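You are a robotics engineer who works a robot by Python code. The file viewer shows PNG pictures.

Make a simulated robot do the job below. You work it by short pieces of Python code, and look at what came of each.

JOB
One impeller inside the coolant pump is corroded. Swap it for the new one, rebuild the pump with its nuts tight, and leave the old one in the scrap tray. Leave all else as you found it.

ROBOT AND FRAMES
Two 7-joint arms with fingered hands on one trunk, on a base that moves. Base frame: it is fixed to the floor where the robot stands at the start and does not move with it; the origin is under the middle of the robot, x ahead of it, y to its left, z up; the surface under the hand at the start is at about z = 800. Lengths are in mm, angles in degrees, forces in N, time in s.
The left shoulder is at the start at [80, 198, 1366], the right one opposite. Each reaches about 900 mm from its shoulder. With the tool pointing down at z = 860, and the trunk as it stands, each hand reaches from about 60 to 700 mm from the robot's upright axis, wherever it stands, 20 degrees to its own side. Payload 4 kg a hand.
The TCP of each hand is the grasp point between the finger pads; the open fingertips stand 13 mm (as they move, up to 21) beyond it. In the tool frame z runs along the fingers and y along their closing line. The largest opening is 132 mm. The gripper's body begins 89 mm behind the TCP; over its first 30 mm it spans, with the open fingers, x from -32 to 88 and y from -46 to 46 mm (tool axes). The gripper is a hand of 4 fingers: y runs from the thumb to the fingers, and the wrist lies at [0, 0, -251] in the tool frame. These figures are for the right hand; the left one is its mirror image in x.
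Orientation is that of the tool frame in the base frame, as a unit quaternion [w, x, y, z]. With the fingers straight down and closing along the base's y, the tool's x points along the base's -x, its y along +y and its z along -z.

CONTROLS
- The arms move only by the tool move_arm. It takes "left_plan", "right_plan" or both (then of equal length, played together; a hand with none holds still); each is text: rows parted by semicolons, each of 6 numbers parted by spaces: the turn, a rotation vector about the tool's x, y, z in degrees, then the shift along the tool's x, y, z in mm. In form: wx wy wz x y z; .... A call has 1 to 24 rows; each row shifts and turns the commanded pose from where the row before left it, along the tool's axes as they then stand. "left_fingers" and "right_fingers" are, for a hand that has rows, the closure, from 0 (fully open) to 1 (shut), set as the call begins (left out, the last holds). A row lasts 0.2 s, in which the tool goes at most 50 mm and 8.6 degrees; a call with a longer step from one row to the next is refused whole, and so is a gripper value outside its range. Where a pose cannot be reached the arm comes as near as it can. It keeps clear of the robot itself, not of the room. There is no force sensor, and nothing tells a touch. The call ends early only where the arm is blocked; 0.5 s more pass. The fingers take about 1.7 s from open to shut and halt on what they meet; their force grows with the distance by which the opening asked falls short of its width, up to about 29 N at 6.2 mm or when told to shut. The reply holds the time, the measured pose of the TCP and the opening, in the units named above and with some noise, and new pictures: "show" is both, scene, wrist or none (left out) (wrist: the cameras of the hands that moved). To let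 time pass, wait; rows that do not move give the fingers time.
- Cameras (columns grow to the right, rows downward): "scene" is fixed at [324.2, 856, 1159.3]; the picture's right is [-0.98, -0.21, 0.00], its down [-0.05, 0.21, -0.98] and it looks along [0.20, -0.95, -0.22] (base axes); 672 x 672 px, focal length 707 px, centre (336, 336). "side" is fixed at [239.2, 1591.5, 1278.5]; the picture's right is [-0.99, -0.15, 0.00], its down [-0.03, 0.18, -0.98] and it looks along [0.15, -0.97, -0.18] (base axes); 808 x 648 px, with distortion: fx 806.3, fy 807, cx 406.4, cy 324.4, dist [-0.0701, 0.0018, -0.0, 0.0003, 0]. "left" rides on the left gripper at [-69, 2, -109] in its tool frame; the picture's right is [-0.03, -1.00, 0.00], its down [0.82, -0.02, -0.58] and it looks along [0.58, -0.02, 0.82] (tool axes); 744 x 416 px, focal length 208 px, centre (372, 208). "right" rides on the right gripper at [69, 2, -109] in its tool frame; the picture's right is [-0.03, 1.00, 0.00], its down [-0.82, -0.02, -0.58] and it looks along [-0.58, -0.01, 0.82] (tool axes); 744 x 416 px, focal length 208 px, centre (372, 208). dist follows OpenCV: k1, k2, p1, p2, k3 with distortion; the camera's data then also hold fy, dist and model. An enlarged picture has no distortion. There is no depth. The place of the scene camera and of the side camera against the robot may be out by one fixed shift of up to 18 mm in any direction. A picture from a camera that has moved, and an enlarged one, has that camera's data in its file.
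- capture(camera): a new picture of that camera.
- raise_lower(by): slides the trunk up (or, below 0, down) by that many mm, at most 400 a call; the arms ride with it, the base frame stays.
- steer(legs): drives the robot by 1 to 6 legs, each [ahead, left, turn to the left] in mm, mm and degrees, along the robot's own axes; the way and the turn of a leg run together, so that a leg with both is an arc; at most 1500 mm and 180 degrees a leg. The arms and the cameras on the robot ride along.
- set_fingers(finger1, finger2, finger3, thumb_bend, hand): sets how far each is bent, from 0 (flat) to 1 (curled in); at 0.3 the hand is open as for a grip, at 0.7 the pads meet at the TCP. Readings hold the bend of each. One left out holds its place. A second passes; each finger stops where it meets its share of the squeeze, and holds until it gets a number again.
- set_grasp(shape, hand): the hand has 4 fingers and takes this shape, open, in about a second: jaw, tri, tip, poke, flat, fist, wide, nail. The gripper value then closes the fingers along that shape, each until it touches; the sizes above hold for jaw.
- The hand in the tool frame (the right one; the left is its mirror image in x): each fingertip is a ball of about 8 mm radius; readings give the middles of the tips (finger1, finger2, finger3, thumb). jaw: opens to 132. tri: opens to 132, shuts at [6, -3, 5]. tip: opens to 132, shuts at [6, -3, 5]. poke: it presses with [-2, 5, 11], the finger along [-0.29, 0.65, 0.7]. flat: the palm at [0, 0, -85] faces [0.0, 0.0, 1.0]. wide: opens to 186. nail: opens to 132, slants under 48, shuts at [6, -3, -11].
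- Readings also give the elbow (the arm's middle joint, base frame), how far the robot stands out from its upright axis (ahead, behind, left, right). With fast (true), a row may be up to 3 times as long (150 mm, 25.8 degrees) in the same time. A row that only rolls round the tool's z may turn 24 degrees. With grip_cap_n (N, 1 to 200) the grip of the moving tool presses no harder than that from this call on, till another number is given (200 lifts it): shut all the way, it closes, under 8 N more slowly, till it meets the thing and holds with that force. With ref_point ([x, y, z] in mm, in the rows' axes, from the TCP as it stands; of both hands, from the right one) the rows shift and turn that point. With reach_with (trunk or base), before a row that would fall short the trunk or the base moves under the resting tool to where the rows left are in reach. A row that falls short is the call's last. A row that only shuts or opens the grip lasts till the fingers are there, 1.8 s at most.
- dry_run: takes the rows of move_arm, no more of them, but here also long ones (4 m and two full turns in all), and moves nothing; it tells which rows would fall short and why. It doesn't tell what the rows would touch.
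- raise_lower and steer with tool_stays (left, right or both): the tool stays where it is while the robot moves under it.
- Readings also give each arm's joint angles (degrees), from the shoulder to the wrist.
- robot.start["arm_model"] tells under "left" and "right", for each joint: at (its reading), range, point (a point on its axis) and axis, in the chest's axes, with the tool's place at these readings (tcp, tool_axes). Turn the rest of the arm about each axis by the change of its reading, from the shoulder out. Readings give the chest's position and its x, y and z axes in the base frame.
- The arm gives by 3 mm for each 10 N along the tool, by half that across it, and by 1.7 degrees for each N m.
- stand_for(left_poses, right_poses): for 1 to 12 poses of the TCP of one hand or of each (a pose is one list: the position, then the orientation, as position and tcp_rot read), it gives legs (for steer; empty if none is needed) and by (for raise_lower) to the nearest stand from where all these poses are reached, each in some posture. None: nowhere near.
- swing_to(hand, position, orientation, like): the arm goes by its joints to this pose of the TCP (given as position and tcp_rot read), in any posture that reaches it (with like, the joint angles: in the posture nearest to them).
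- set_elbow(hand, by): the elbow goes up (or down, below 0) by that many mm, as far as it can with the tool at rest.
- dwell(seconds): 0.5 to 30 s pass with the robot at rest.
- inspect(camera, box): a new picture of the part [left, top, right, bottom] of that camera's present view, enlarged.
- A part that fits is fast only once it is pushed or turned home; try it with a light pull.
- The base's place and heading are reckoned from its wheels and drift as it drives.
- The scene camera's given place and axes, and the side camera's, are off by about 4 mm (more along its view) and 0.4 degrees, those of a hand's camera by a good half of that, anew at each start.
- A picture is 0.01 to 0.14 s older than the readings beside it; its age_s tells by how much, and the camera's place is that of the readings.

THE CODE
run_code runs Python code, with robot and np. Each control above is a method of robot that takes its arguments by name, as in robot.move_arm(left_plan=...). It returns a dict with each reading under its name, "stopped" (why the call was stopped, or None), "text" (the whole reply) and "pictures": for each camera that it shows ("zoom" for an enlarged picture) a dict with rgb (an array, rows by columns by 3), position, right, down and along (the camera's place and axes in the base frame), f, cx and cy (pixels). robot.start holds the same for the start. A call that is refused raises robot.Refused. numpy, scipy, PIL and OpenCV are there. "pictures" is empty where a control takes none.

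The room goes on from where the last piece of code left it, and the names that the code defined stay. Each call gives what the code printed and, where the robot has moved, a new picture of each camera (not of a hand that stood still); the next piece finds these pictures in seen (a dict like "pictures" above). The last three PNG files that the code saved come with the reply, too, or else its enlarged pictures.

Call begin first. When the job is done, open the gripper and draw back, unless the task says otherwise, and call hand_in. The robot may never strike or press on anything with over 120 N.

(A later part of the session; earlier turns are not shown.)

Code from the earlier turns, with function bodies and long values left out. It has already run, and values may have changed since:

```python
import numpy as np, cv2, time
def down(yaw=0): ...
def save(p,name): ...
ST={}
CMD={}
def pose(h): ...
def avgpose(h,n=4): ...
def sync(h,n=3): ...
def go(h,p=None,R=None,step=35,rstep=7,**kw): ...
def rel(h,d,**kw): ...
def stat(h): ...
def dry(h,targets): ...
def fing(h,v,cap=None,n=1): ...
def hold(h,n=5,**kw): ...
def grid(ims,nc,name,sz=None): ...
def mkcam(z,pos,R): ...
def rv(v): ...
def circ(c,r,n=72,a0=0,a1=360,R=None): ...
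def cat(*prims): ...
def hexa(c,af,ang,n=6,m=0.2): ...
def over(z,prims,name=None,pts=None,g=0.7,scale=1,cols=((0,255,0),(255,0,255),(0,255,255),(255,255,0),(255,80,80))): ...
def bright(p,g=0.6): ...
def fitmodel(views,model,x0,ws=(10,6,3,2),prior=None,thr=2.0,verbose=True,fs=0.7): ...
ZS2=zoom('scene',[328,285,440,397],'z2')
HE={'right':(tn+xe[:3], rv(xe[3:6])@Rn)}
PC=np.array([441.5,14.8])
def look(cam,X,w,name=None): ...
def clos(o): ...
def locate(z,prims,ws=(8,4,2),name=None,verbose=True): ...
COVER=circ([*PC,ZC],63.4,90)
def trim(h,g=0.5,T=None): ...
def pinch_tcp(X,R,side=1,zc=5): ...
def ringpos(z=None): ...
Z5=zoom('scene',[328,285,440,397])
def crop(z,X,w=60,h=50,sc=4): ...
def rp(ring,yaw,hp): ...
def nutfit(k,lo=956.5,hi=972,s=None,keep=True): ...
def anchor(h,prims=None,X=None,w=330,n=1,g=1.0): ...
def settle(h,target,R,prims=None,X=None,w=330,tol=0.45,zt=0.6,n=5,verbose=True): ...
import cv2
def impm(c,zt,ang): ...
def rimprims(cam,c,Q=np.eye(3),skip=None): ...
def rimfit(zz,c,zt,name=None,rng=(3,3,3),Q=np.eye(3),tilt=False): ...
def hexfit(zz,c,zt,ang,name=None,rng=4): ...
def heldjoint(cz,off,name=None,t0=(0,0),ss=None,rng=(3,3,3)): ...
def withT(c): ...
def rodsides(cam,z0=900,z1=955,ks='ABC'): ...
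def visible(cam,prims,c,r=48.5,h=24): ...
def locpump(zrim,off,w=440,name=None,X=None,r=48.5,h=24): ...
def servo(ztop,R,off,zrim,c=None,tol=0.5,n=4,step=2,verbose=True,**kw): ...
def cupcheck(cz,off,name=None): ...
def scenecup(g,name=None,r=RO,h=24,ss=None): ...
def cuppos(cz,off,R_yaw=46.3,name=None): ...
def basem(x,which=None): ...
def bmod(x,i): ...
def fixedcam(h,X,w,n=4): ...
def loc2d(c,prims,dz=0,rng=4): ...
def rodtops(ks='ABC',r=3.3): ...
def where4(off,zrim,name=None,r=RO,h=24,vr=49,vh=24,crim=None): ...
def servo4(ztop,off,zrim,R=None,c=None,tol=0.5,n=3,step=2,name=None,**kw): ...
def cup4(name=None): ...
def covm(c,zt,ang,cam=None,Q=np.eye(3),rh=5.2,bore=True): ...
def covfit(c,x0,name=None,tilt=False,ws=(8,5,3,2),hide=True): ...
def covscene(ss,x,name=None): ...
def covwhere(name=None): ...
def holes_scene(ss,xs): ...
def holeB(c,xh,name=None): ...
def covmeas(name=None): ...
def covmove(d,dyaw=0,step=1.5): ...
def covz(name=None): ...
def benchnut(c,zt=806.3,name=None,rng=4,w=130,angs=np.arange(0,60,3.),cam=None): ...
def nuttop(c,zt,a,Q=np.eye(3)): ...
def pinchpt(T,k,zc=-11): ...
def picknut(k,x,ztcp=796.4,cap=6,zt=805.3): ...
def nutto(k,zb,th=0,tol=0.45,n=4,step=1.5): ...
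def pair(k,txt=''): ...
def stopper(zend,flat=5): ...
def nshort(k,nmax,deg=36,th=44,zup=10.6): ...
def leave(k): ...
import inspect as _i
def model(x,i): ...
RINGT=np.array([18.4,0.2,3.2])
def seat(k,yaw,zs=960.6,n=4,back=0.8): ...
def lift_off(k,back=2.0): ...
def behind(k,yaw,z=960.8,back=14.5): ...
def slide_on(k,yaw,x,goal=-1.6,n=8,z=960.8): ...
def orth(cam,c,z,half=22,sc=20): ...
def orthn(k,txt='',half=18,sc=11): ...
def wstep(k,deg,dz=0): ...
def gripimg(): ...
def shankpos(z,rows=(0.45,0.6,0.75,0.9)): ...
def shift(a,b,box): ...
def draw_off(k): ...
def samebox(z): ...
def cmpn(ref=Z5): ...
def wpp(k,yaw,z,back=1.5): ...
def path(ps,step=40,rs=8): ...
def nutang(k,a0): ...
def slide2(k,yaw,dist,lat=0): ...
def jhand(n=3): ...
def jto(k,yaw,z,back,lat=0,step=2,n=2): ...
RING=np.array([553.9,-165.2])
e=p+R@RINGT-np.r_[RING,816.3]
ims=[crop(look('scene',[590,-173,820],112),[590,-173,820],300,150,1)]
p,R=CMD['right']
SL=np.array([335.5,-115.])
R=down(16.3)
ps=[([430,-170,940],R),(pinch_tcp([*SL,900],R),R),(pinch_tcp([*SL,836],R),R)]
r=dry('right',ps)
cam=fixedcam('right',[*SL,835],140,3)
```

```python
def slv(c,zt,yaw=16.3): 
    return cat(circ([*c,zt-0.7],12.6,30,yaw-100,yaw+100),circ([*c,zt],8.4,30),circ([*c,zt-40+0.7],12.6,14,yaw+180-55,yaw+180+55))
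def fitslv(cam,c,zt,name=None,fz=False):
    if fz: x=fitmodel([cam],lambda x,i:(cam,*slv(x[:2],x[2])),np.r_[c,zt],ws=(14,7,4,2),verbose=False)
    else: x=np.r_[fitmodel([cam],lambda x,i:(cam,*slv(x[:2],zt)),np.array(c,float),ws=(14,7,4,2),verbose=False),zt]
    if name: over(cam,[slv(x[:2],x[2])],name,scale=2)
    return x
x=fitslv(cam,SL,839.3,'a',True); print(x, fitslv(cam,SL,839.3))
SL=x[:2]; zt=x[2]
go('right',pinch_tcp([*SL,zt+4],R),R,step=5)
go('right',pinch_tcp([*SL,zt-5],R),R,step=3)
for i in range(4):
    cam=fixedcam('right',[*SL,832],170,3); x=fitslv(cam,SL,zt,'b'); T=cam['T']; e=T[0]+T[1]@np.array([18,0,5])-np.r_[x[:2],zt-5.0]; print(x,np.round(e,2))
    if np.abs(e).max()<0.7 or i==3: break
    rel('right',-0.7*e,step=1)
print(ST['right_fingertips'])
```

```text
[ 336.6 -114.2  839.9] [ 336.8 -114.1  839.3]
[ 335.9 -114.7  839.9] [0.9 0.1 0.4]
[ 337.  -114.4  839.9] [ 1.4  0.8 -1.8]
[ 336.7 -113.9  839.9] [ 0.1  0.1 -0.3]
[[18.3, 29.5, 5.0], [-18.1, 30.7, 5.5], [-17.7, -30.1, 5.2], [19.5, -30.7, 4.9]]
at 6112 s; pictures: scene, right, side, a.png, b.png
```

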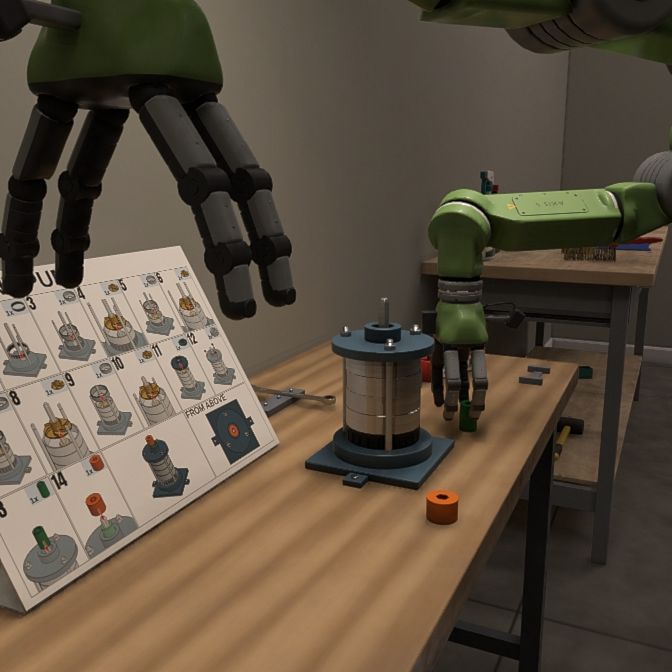

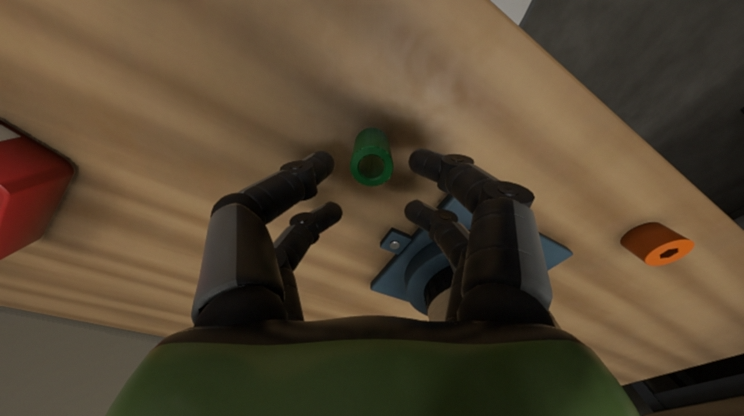

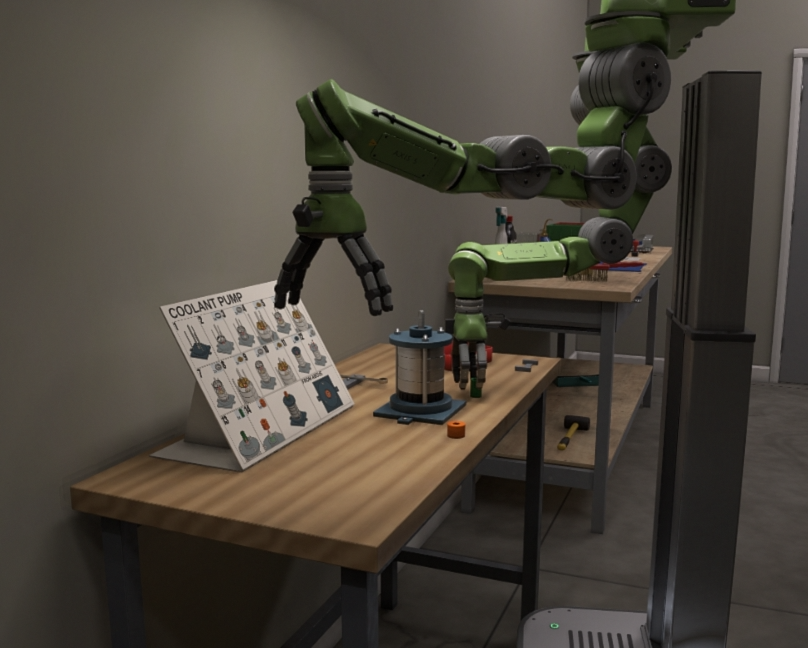

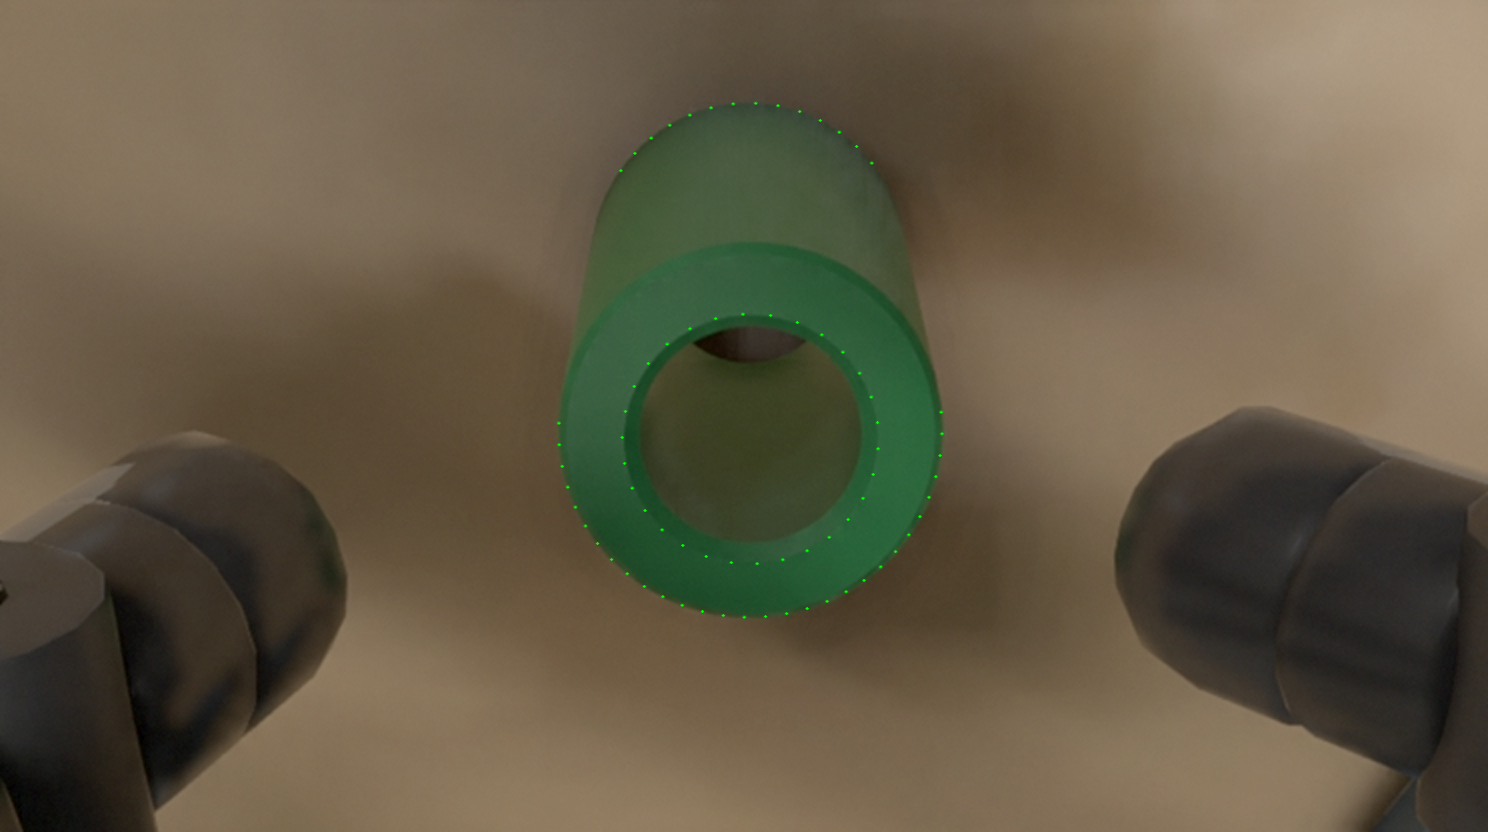

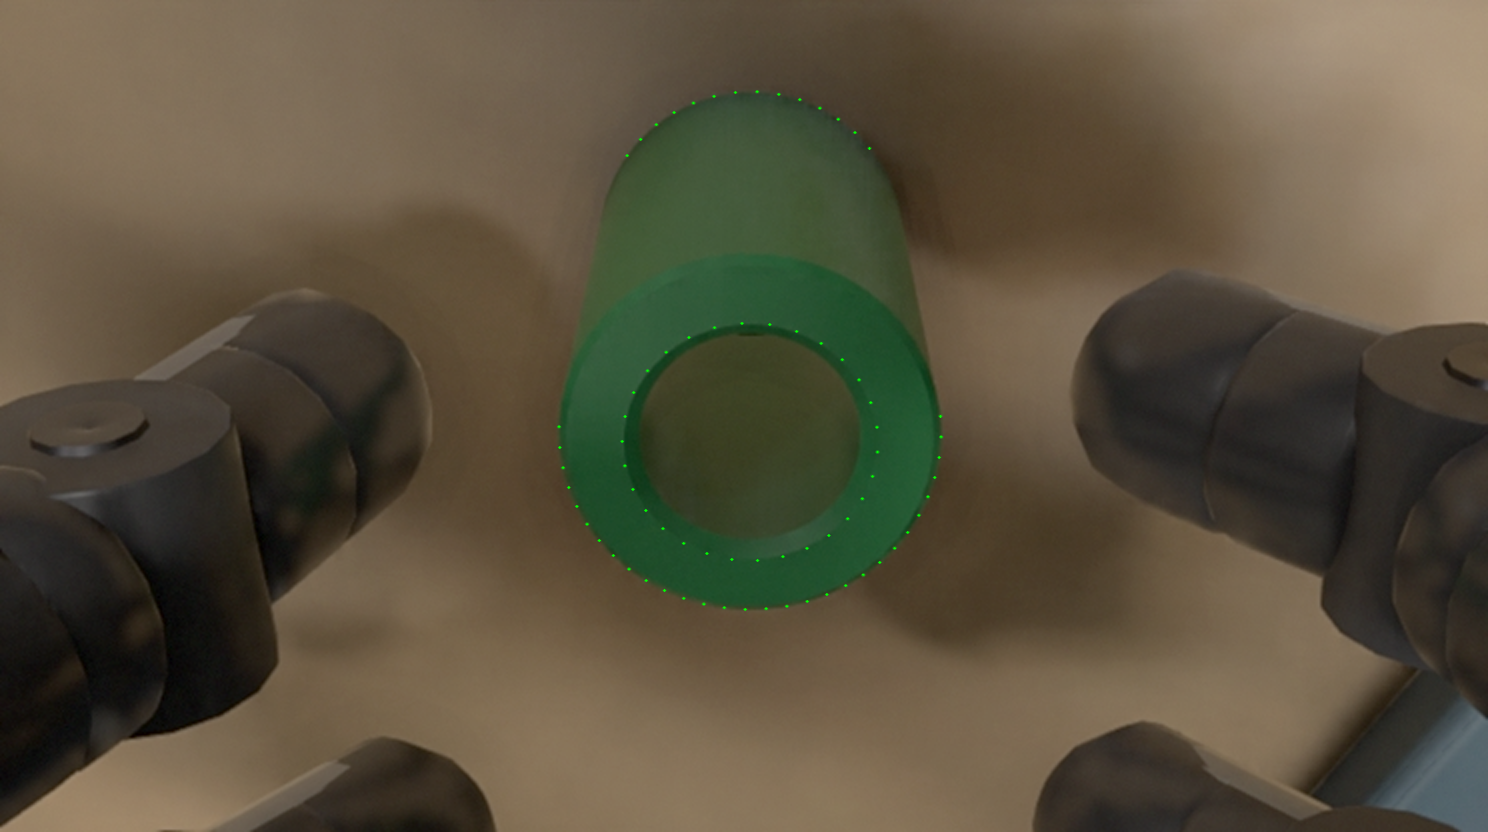

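```python
fing('right',clos(34),cap=12,n=3); fing('right',clos(21),cap=12,n=5); hold('right',2); print(ST['right_fingertips'])
rel('right',[0,0,15],step=3); hold('right',2); print(ST['right_fingertips'])
def slv_in_hand(name=None,x0=None):
    p,R=pose('right'); z=look('right',p+R@np.array([18,0,12]),190); t,Rc=HE['right']; zc=mkcam(z,t,Rc)
    def prims(x):
        top=x[:3]; Rr=rv([x[3],x[4],0]); ax=Rr@np.array([0,0,1.])
        return cat(circ(top+0.7*ax,12.6,20,125,235,R=Rr),circ(top,8.4,30,R=Rr),circ(top+39.3*ax,12.6,18,-60,60,R=Rr))
    x=fitmodel([z],lambda x,i:(zc,*prims(x)),np.array([18,0,0,0,0.]) if x0 is None else x0,ws=(12,6,3,2),prior=lambda x:np.array([(x[2]-0)*0.5]),verbose=False)
    if name: over(zc,[prims(x)],name,scale=2)
    bot=x[:3]+rv([x[3],x[4],0])@np.array([0,0,40.]); return x,bot
xs,bot=slv_in_hand('a'); print(xs,bot)
save(bright(look('scene',[*SL,840],112)),'b')
```

```text
[[17.6, 19.7, 5.1], [-18.2, 13.6, 4.2], [-17.7, -13.6, 4.3], [19.7, -18.6, 5.5]]
[[17.5, 20.9, 5.0], [-18.1, 17.1, 5.0], [-17.9, -15.4, 3.7], [18.6, -19.2, 5.6]]
[17.3  0.9  0.7  0.4  0.5] [17.6  0.7 40.7]
at 6118 s; pictures: scene, right, side, a.png, b.png
```

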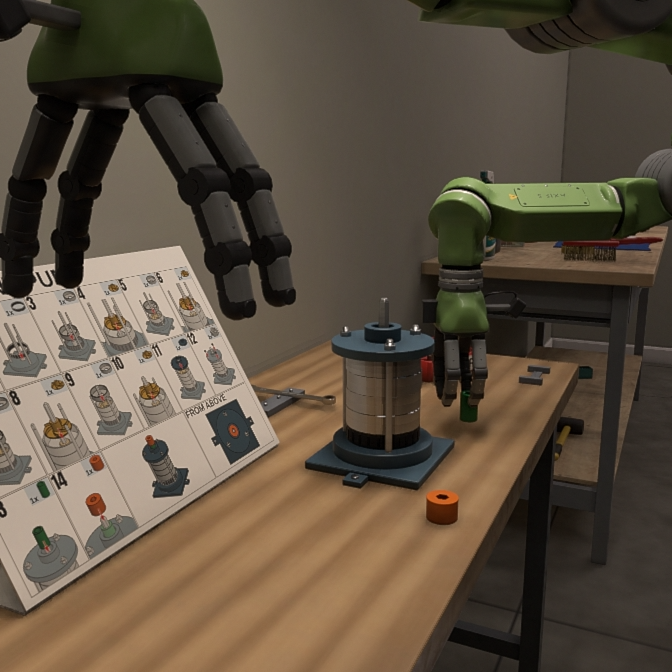

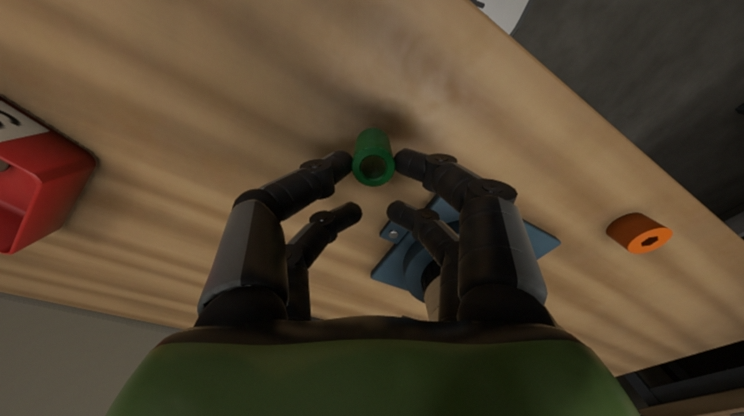

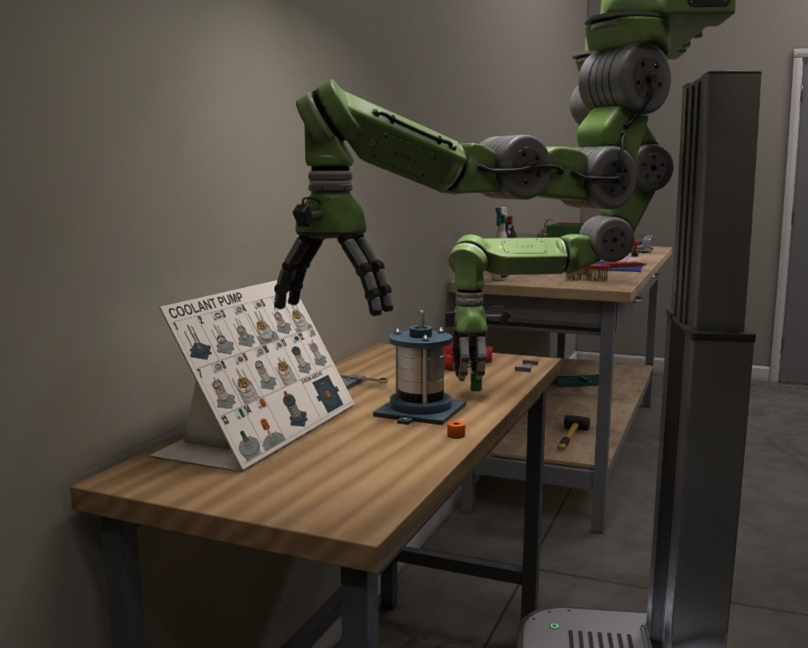

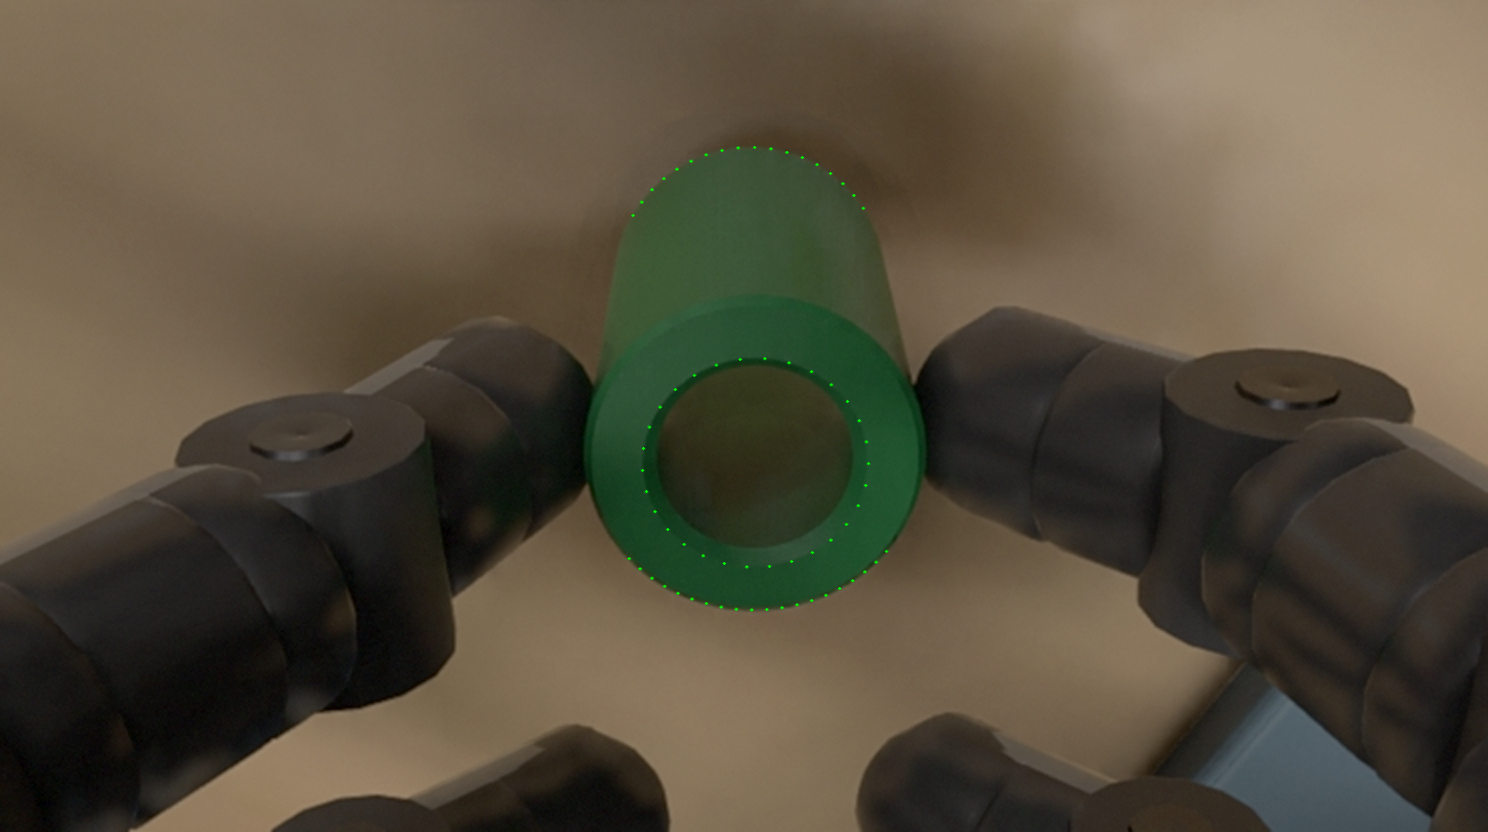

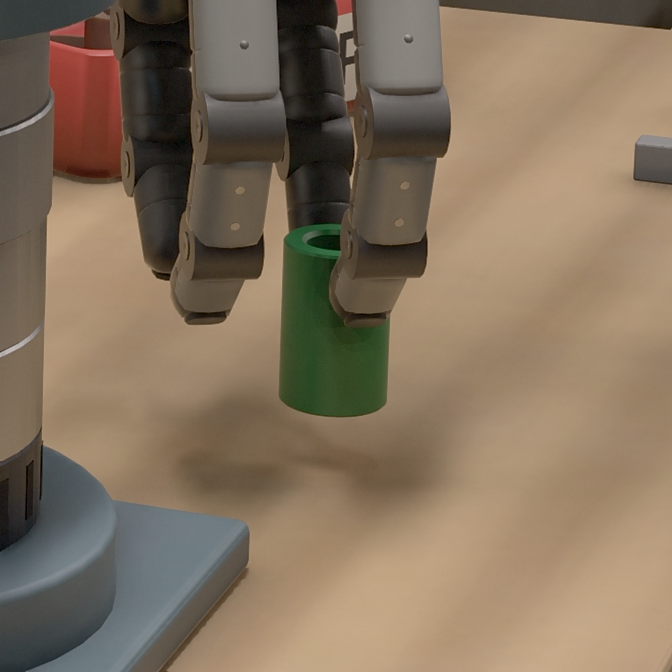

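```python
R=down(16.3); SOFF=bot.copy()
def sto(zb,step=2): 
    t=np.array([*PC,zb])-R@SOFF; go('right',t,R,step=step); return t
sync('right',3); p=CMD['right'][0]
ps=[(np.r_[p[:2]+[15,0],960],R),(np.r_[p[:2]+[40,20],1066],R),(np.array([*PC,1026])-R@SOFF,R)]
r=dry('right',ps); txt=r if isinstance(r,str) else r.get('text'); print(txt[:200])
if 'every row' in txt:
    for q in ps: go('right',*q,step=12)
    stat('right'); xs,bot=slv_in_hand(); print(xs,bot); SOFF=bot.copy()
    t=sto(1015); c=settle('right',t,R,n=4,zt=0.8)
    z=look('right',[*PC,985],260); cc,x=locate(z,COVER,verbose=False); T=cc['T']; print('bottom',T[0]+T[1]@SOFF)
    over(cc,[COVER,circ(T[0]+T[1]@SOFF,12.6,24),hexa([*PC,1005],12,16.3) if False else circ([*PC,1009.8],3.5,8)],'a',scale=2)
    s=look('scene',[*PC,1012],112); cv2.imwrite('b.png',crop(s,[*PC,1012],130,130,3)[:,:,::-1])
```

```text
every row is in reach
right fingertips at the last pose, as now bent (base frame): [[435.0, 34.0, 1062.0], [470.0, 41.0, 1063.0], [479.0, 10.0, 1063.0], [445.0, -4.0, 1061.0]]
right pos [ 457.    19.3 1066.5] err [-1.6  0.2 -0.2] [ 0.4 -0.1 -0.2] open 19.7 q [-29.8, -11.2, 77.1, 47.3, 119.9, 148.2, 43.4] chest 1432.0 t 6127.4
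[17.2  0.9  0.8  0.5  1.2] [18.   0.6 40.7]
  e [-2.2 -0.9  0.1]  e [ 0.8  0.6 -0.1]  e [ 0.2 -0.5 -0.1]  e [-0.   0.3  1.3]  e [1.8 0.4 0.3]
bottom [ 442.6   15.4 1015.2]
at 6131 s; pictures: scene, right, side, a.png, b.png
```

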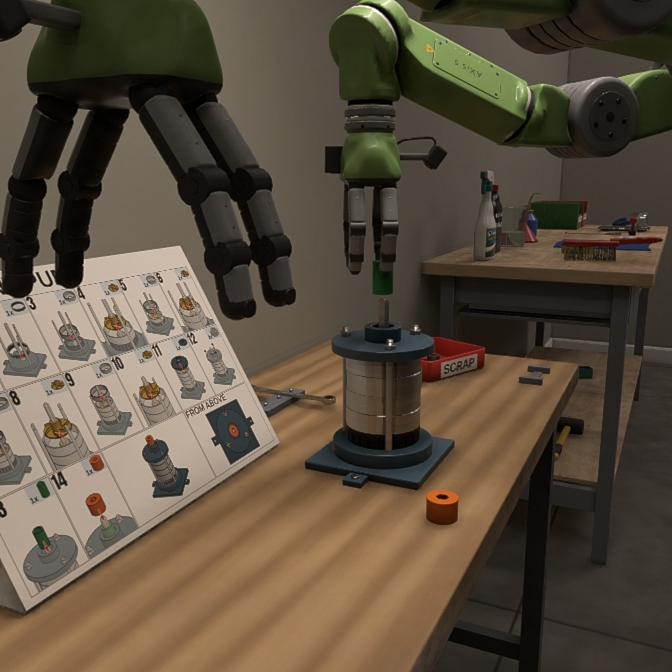

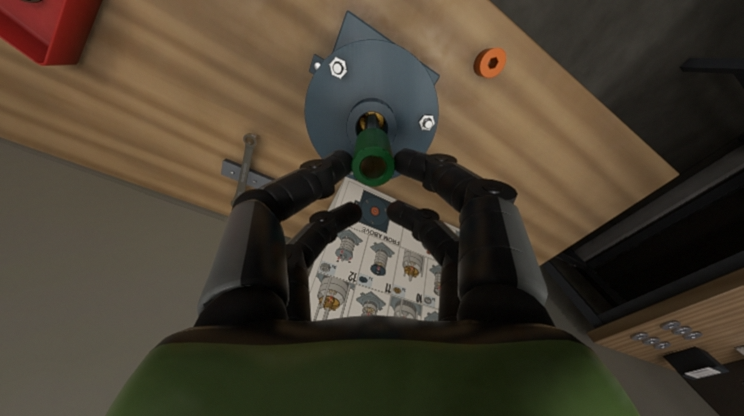

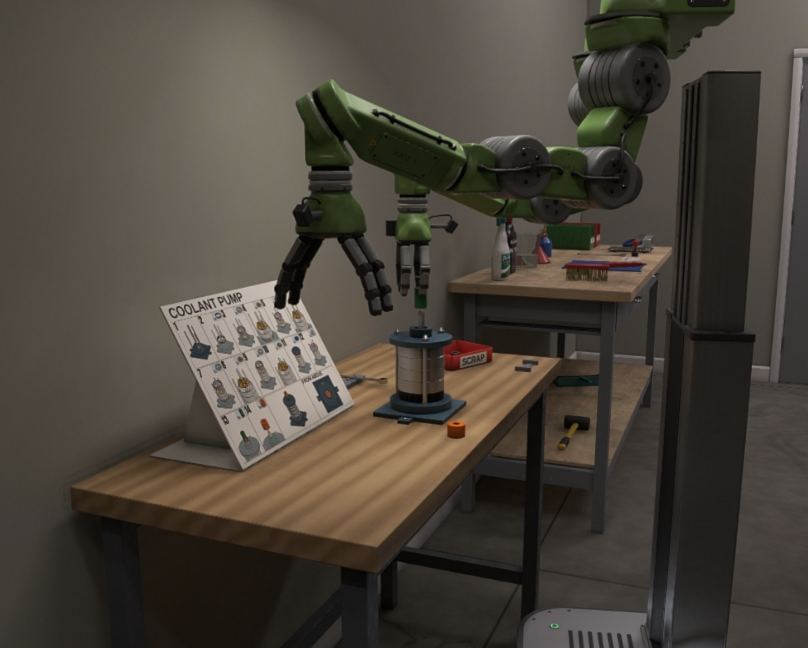

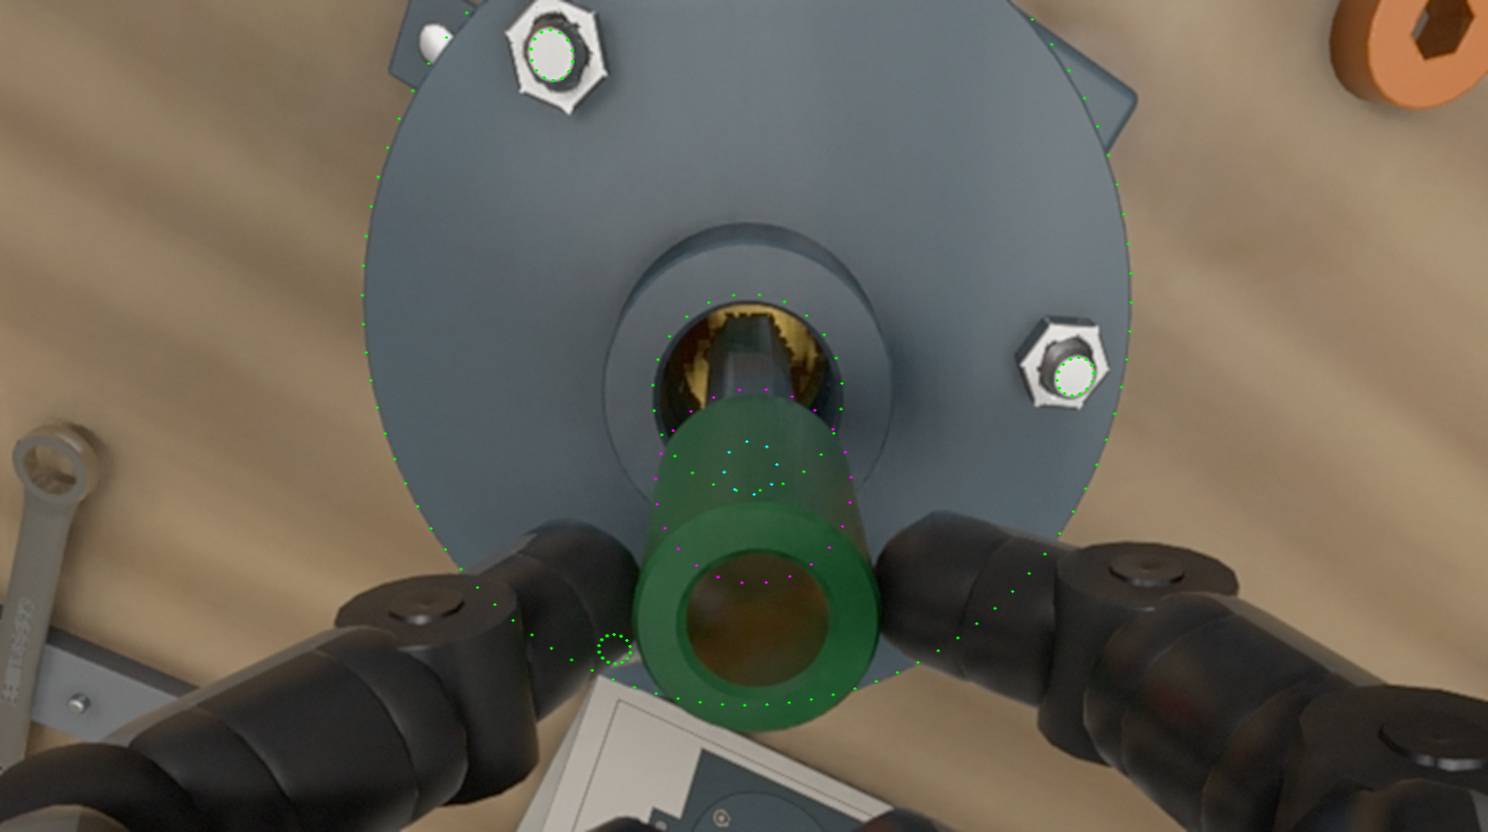

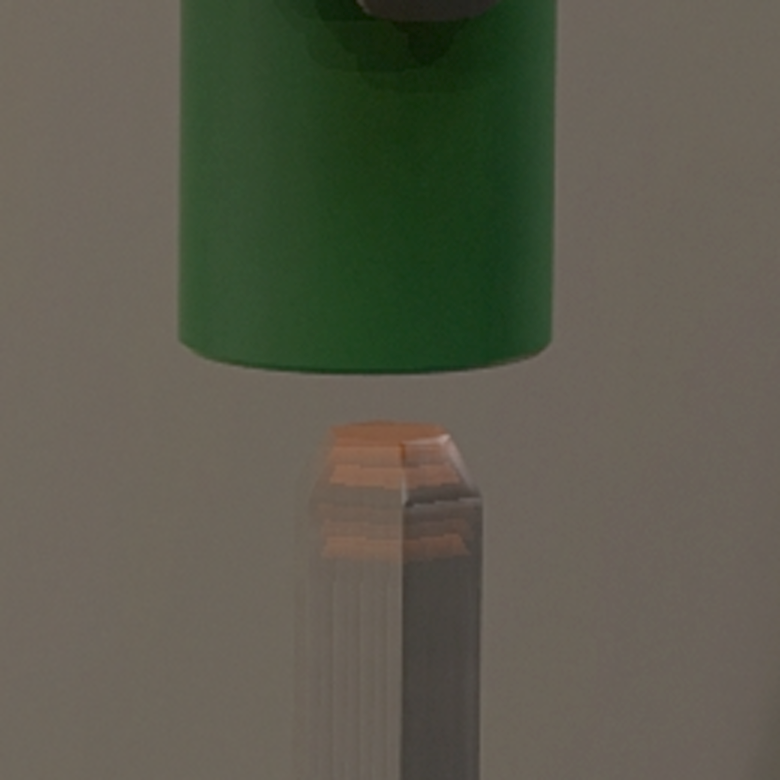

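```python
ims=[]
def sstep(zb,g=0.6,step=1.5):
    t=sto(zb,step); z=look('right',[*PC,975],300); cc,x=locate(z,COVER,verbose=False); T=cc['T']; e=T[0]-t; trim('right',g,T)
    xs,bot=slv_in_hand(); b=T[0]+T[1]@bot
    print(zb,'e',np.round(e,1),'in hand',np.round(xs,1),'bottom',np.round(b-np.r_[PC,0],1))
    s=look('scene',[*PC,1000],112); im=np.ascontiguousarray(crop(s,[*PC,1000],130,200,1.3)); cv2.putText(im,str(zb),(5,22),0,0.7,(255,255,0),2); ims.append(im)
    return xs,e
anchor('right',g=0.9)
for zb in (1012,1006,1000,990,980):
    xs,e=sstep(zb,step=1.5 if zb>=1000 else 2.5)
    if xs[2]<-1.5 or abs(xs[4])>6 or e[2]>2.5: print('hangs'); break
grid(ims,5,'a')
```

```text
1012 e [-0.1 -0.4 -1.4] in hand [17.2  0.9  0.8  0.4  1. ] bottom [   0.1   -0.1 1010.5]
1006 e [0.2 0.4 0.1] in hand [17.2  0.9  0.9  0.4  1. ] bottom [   0.1   -0.  1006.1]
1000 e [ 0.5 -0.1 -0.9] in hand [17.1  0.9  1.   0.4  0.9] bottom [  0.3  -0.2 999.1]
990 e [ 0.1 -0.  -0. ] in hand [17.1  0.9  1.   0.4  1.2] bottom [  0.2  -0.2 989.7]
980 e [ 0.4 -0.3 -0.2] in hand [15.7  0.8  3.   0.1  4.5] bottom [ -0.5  -0.3 977.6]
at 6137 s; pictures: scene, right, side, a.png
```

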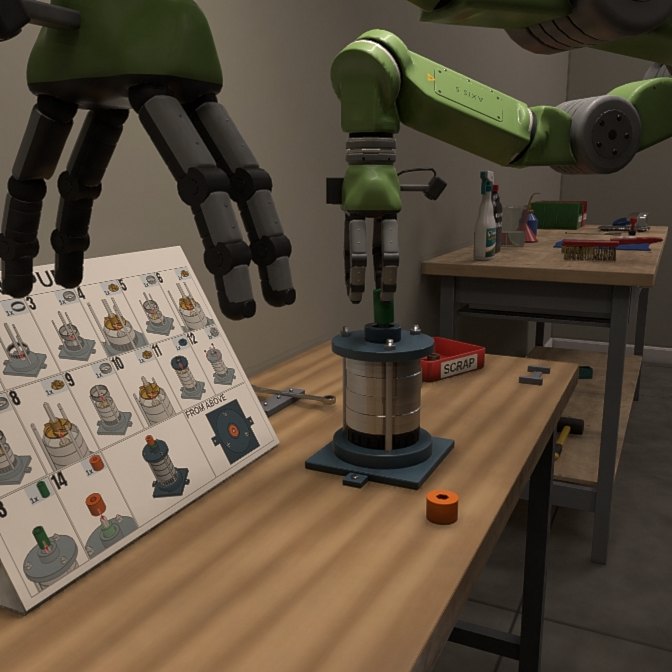

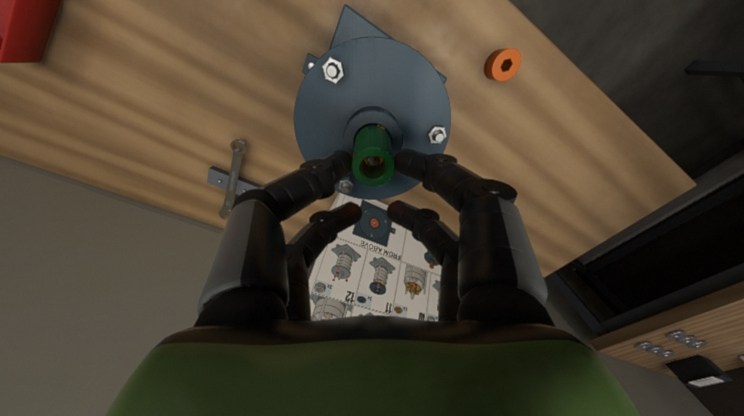

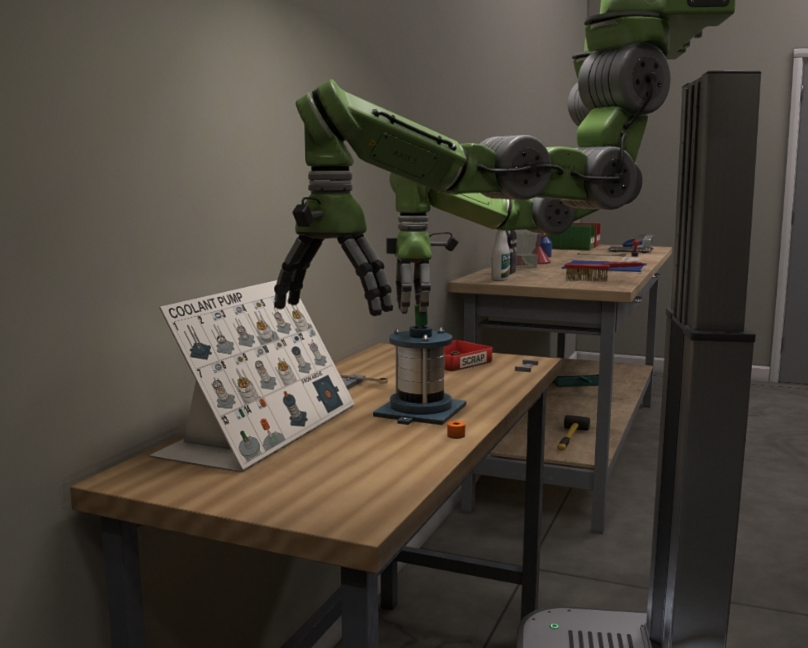

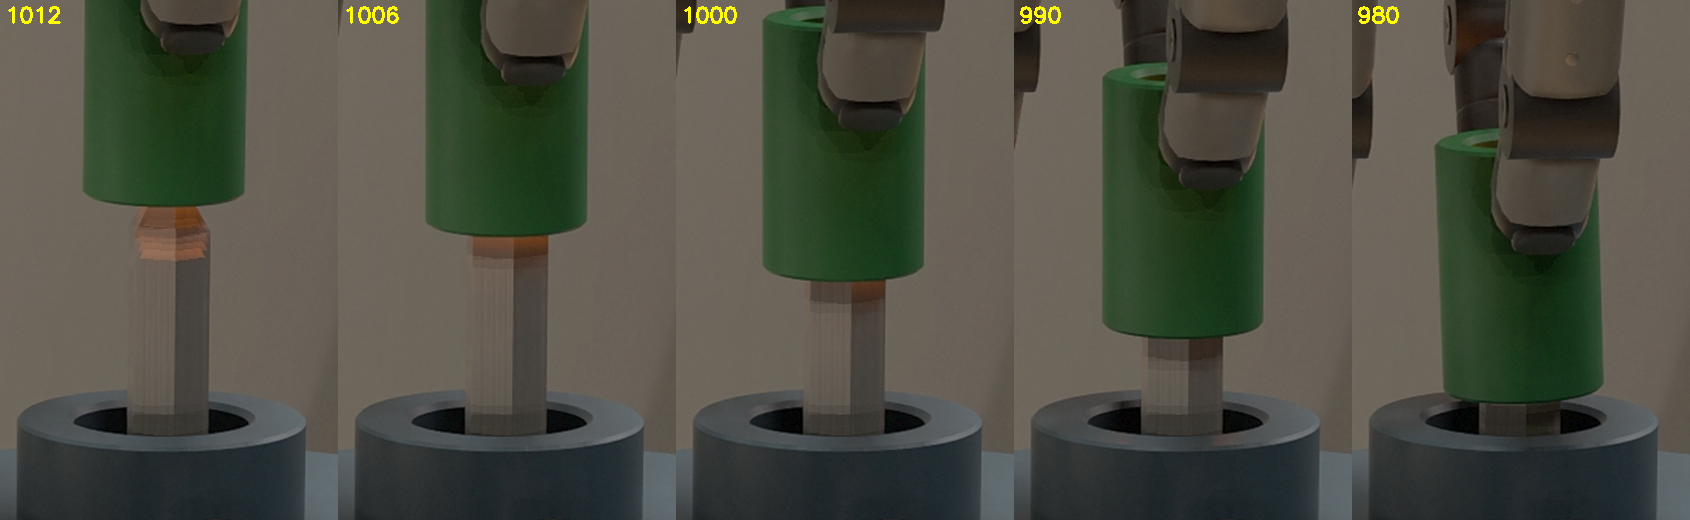

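```python
ims=[]; SOFF=np.array([17.0,0.8,41.0])
for zb in (975,970,963,956):
    xs,e=sstep(zb,step=1.3)
    if xs[2]<-1.5 or abs(xs[4])>8 or e[2]>2.5: print('hangs'); break
grid(ims,5,'a'); print(ST['right_fingertips'])
```

```text
975 e [-1.2 -0.2  0.2] in hand [16.4  0.8  0.5  1.3  1.7] bottom [ -1.6  -1.1 975.7]
970 e [ 0.5  0.6 -0. ] in hand [15.7  0.8  3.1  0.6  2.9] bottom [ -0.1   0.3 967.8]
963 e [-0.3  0.2 -0.1] in hand [15.   0.8  4.1  0.1 -1.2] bottom [  2.5   0.6 959.8]
956 e [-0.1  0.1 -0.9] in hand [15.6  0.7  2.5  0.4  1.7] bottom [  0.6  -0.1 953.4]
[[18.0, 20.5, 4.5], [-18.1, 17.1, 5.0], [-17.9, -15.4, 3.7], [18.6, -19.2, 5.6]]
at 6142 s; pictures: scene, right, side, a.png
```

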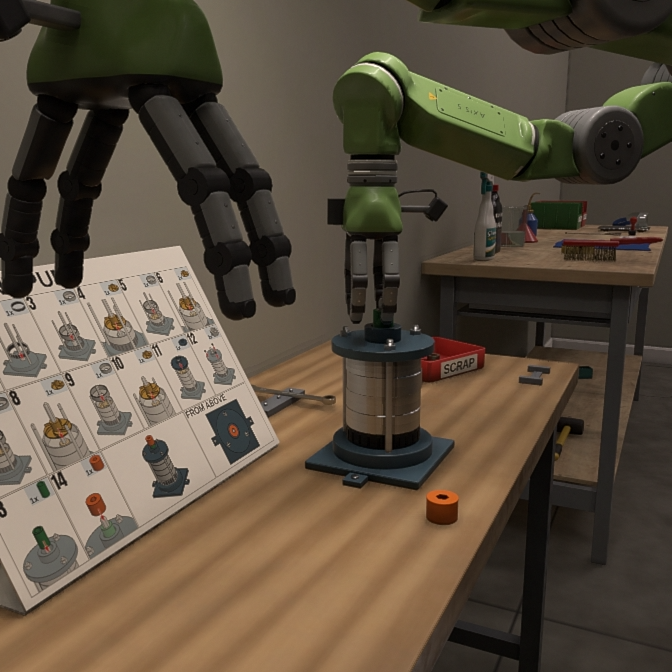

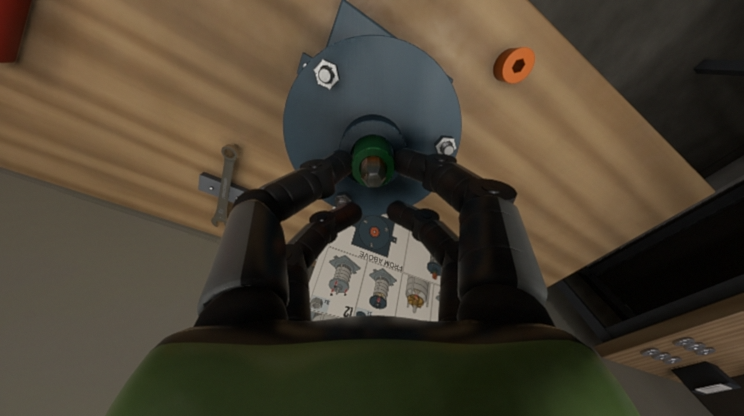

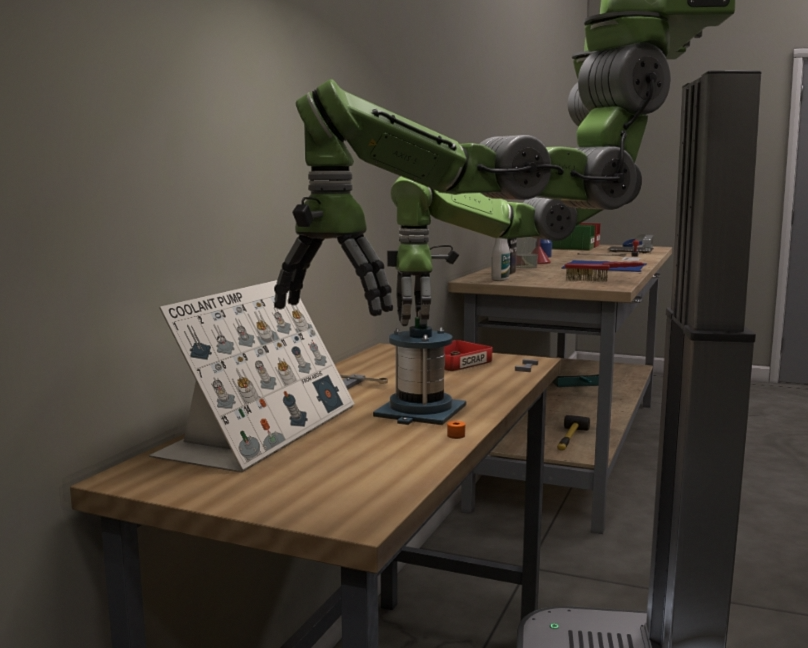

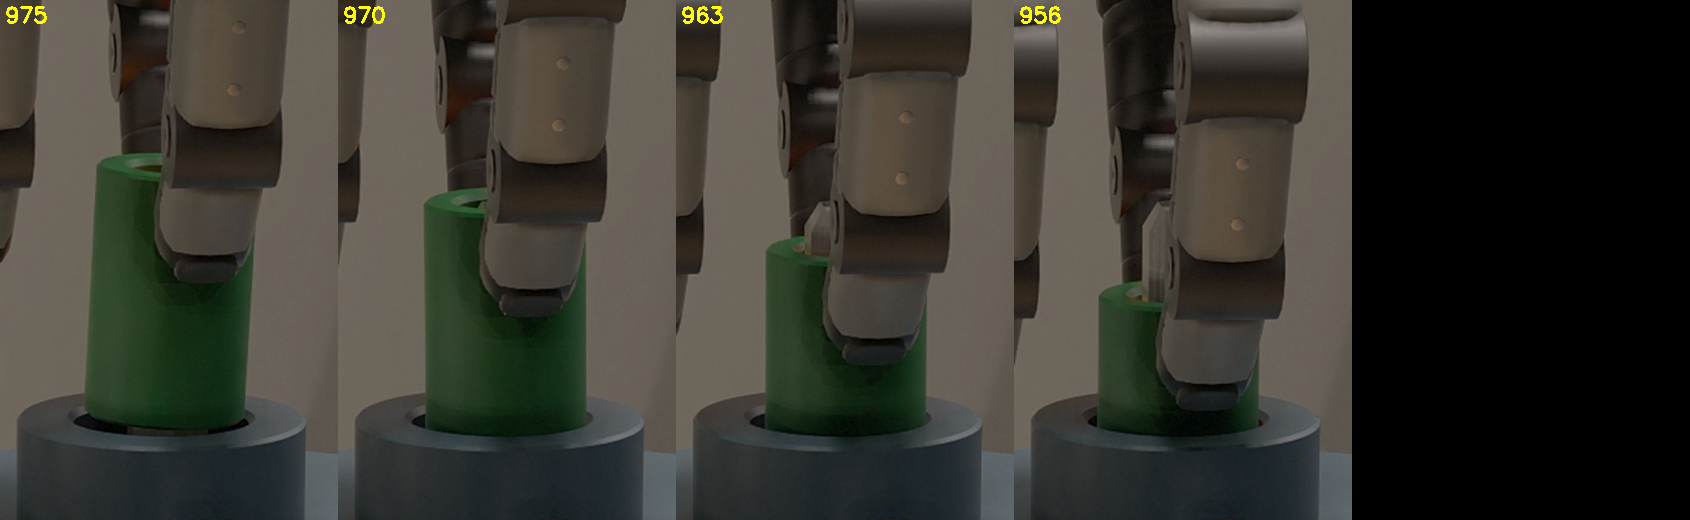

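```python
ims=[]
xs,e=sstep(952,step=1.0); xs,e=sstep(950,step=0.8)
fing('right',clos(32),cap=12,n=4); fing('right',clos(46),cap=12,n=3)
rel('right',[0,0,12],step=3); rel('right',[0,0,40],step=8)
now=samebox(ZS2); g0=bright(ZS2['rgb']); g1=bright(now['rgb']); cv2.imwrite('b.png',np.hstack([g0,g1])[:,:,::-1]); grid(ims,5,'a')
z=look('right',[*PC,975],260); cc,x=locate(z,COVER,verbose=False)
pr=lambda x: cat(circ([x[0],x[1],x[2]-0.7],12.6,40),circ([x[0],x[1],x[2]],8.4,16,16+120,16+240))
xx=fitmodel([cc],lambda x,i:(cc,*pr(x)),np.r_[PC,990.],ws=(8,4,2),prior=lambda x:(x[:2]-PC)*0.5); print(xx); over(cc,[COVER,pr(xx)],'c',scale=2)
```

```text
952 e [-0.3 -0.1  0.9] in hand [14.9  0.8  3.6  3.3 -5.5] bottom [  6.1  -0.4 950.5]
950 e [-0.3  0.3 -0.3] in hand [16.7  0.6  0.1  4.7  5.6] bottom [ -2.9  -4.  951. ]
fit n 38 of 56 med 0.35 inl 0.95
[441.5  15.3 991.7]
at 6150 s; pictures: scene, right, side, b.png, a.png, c.png
```

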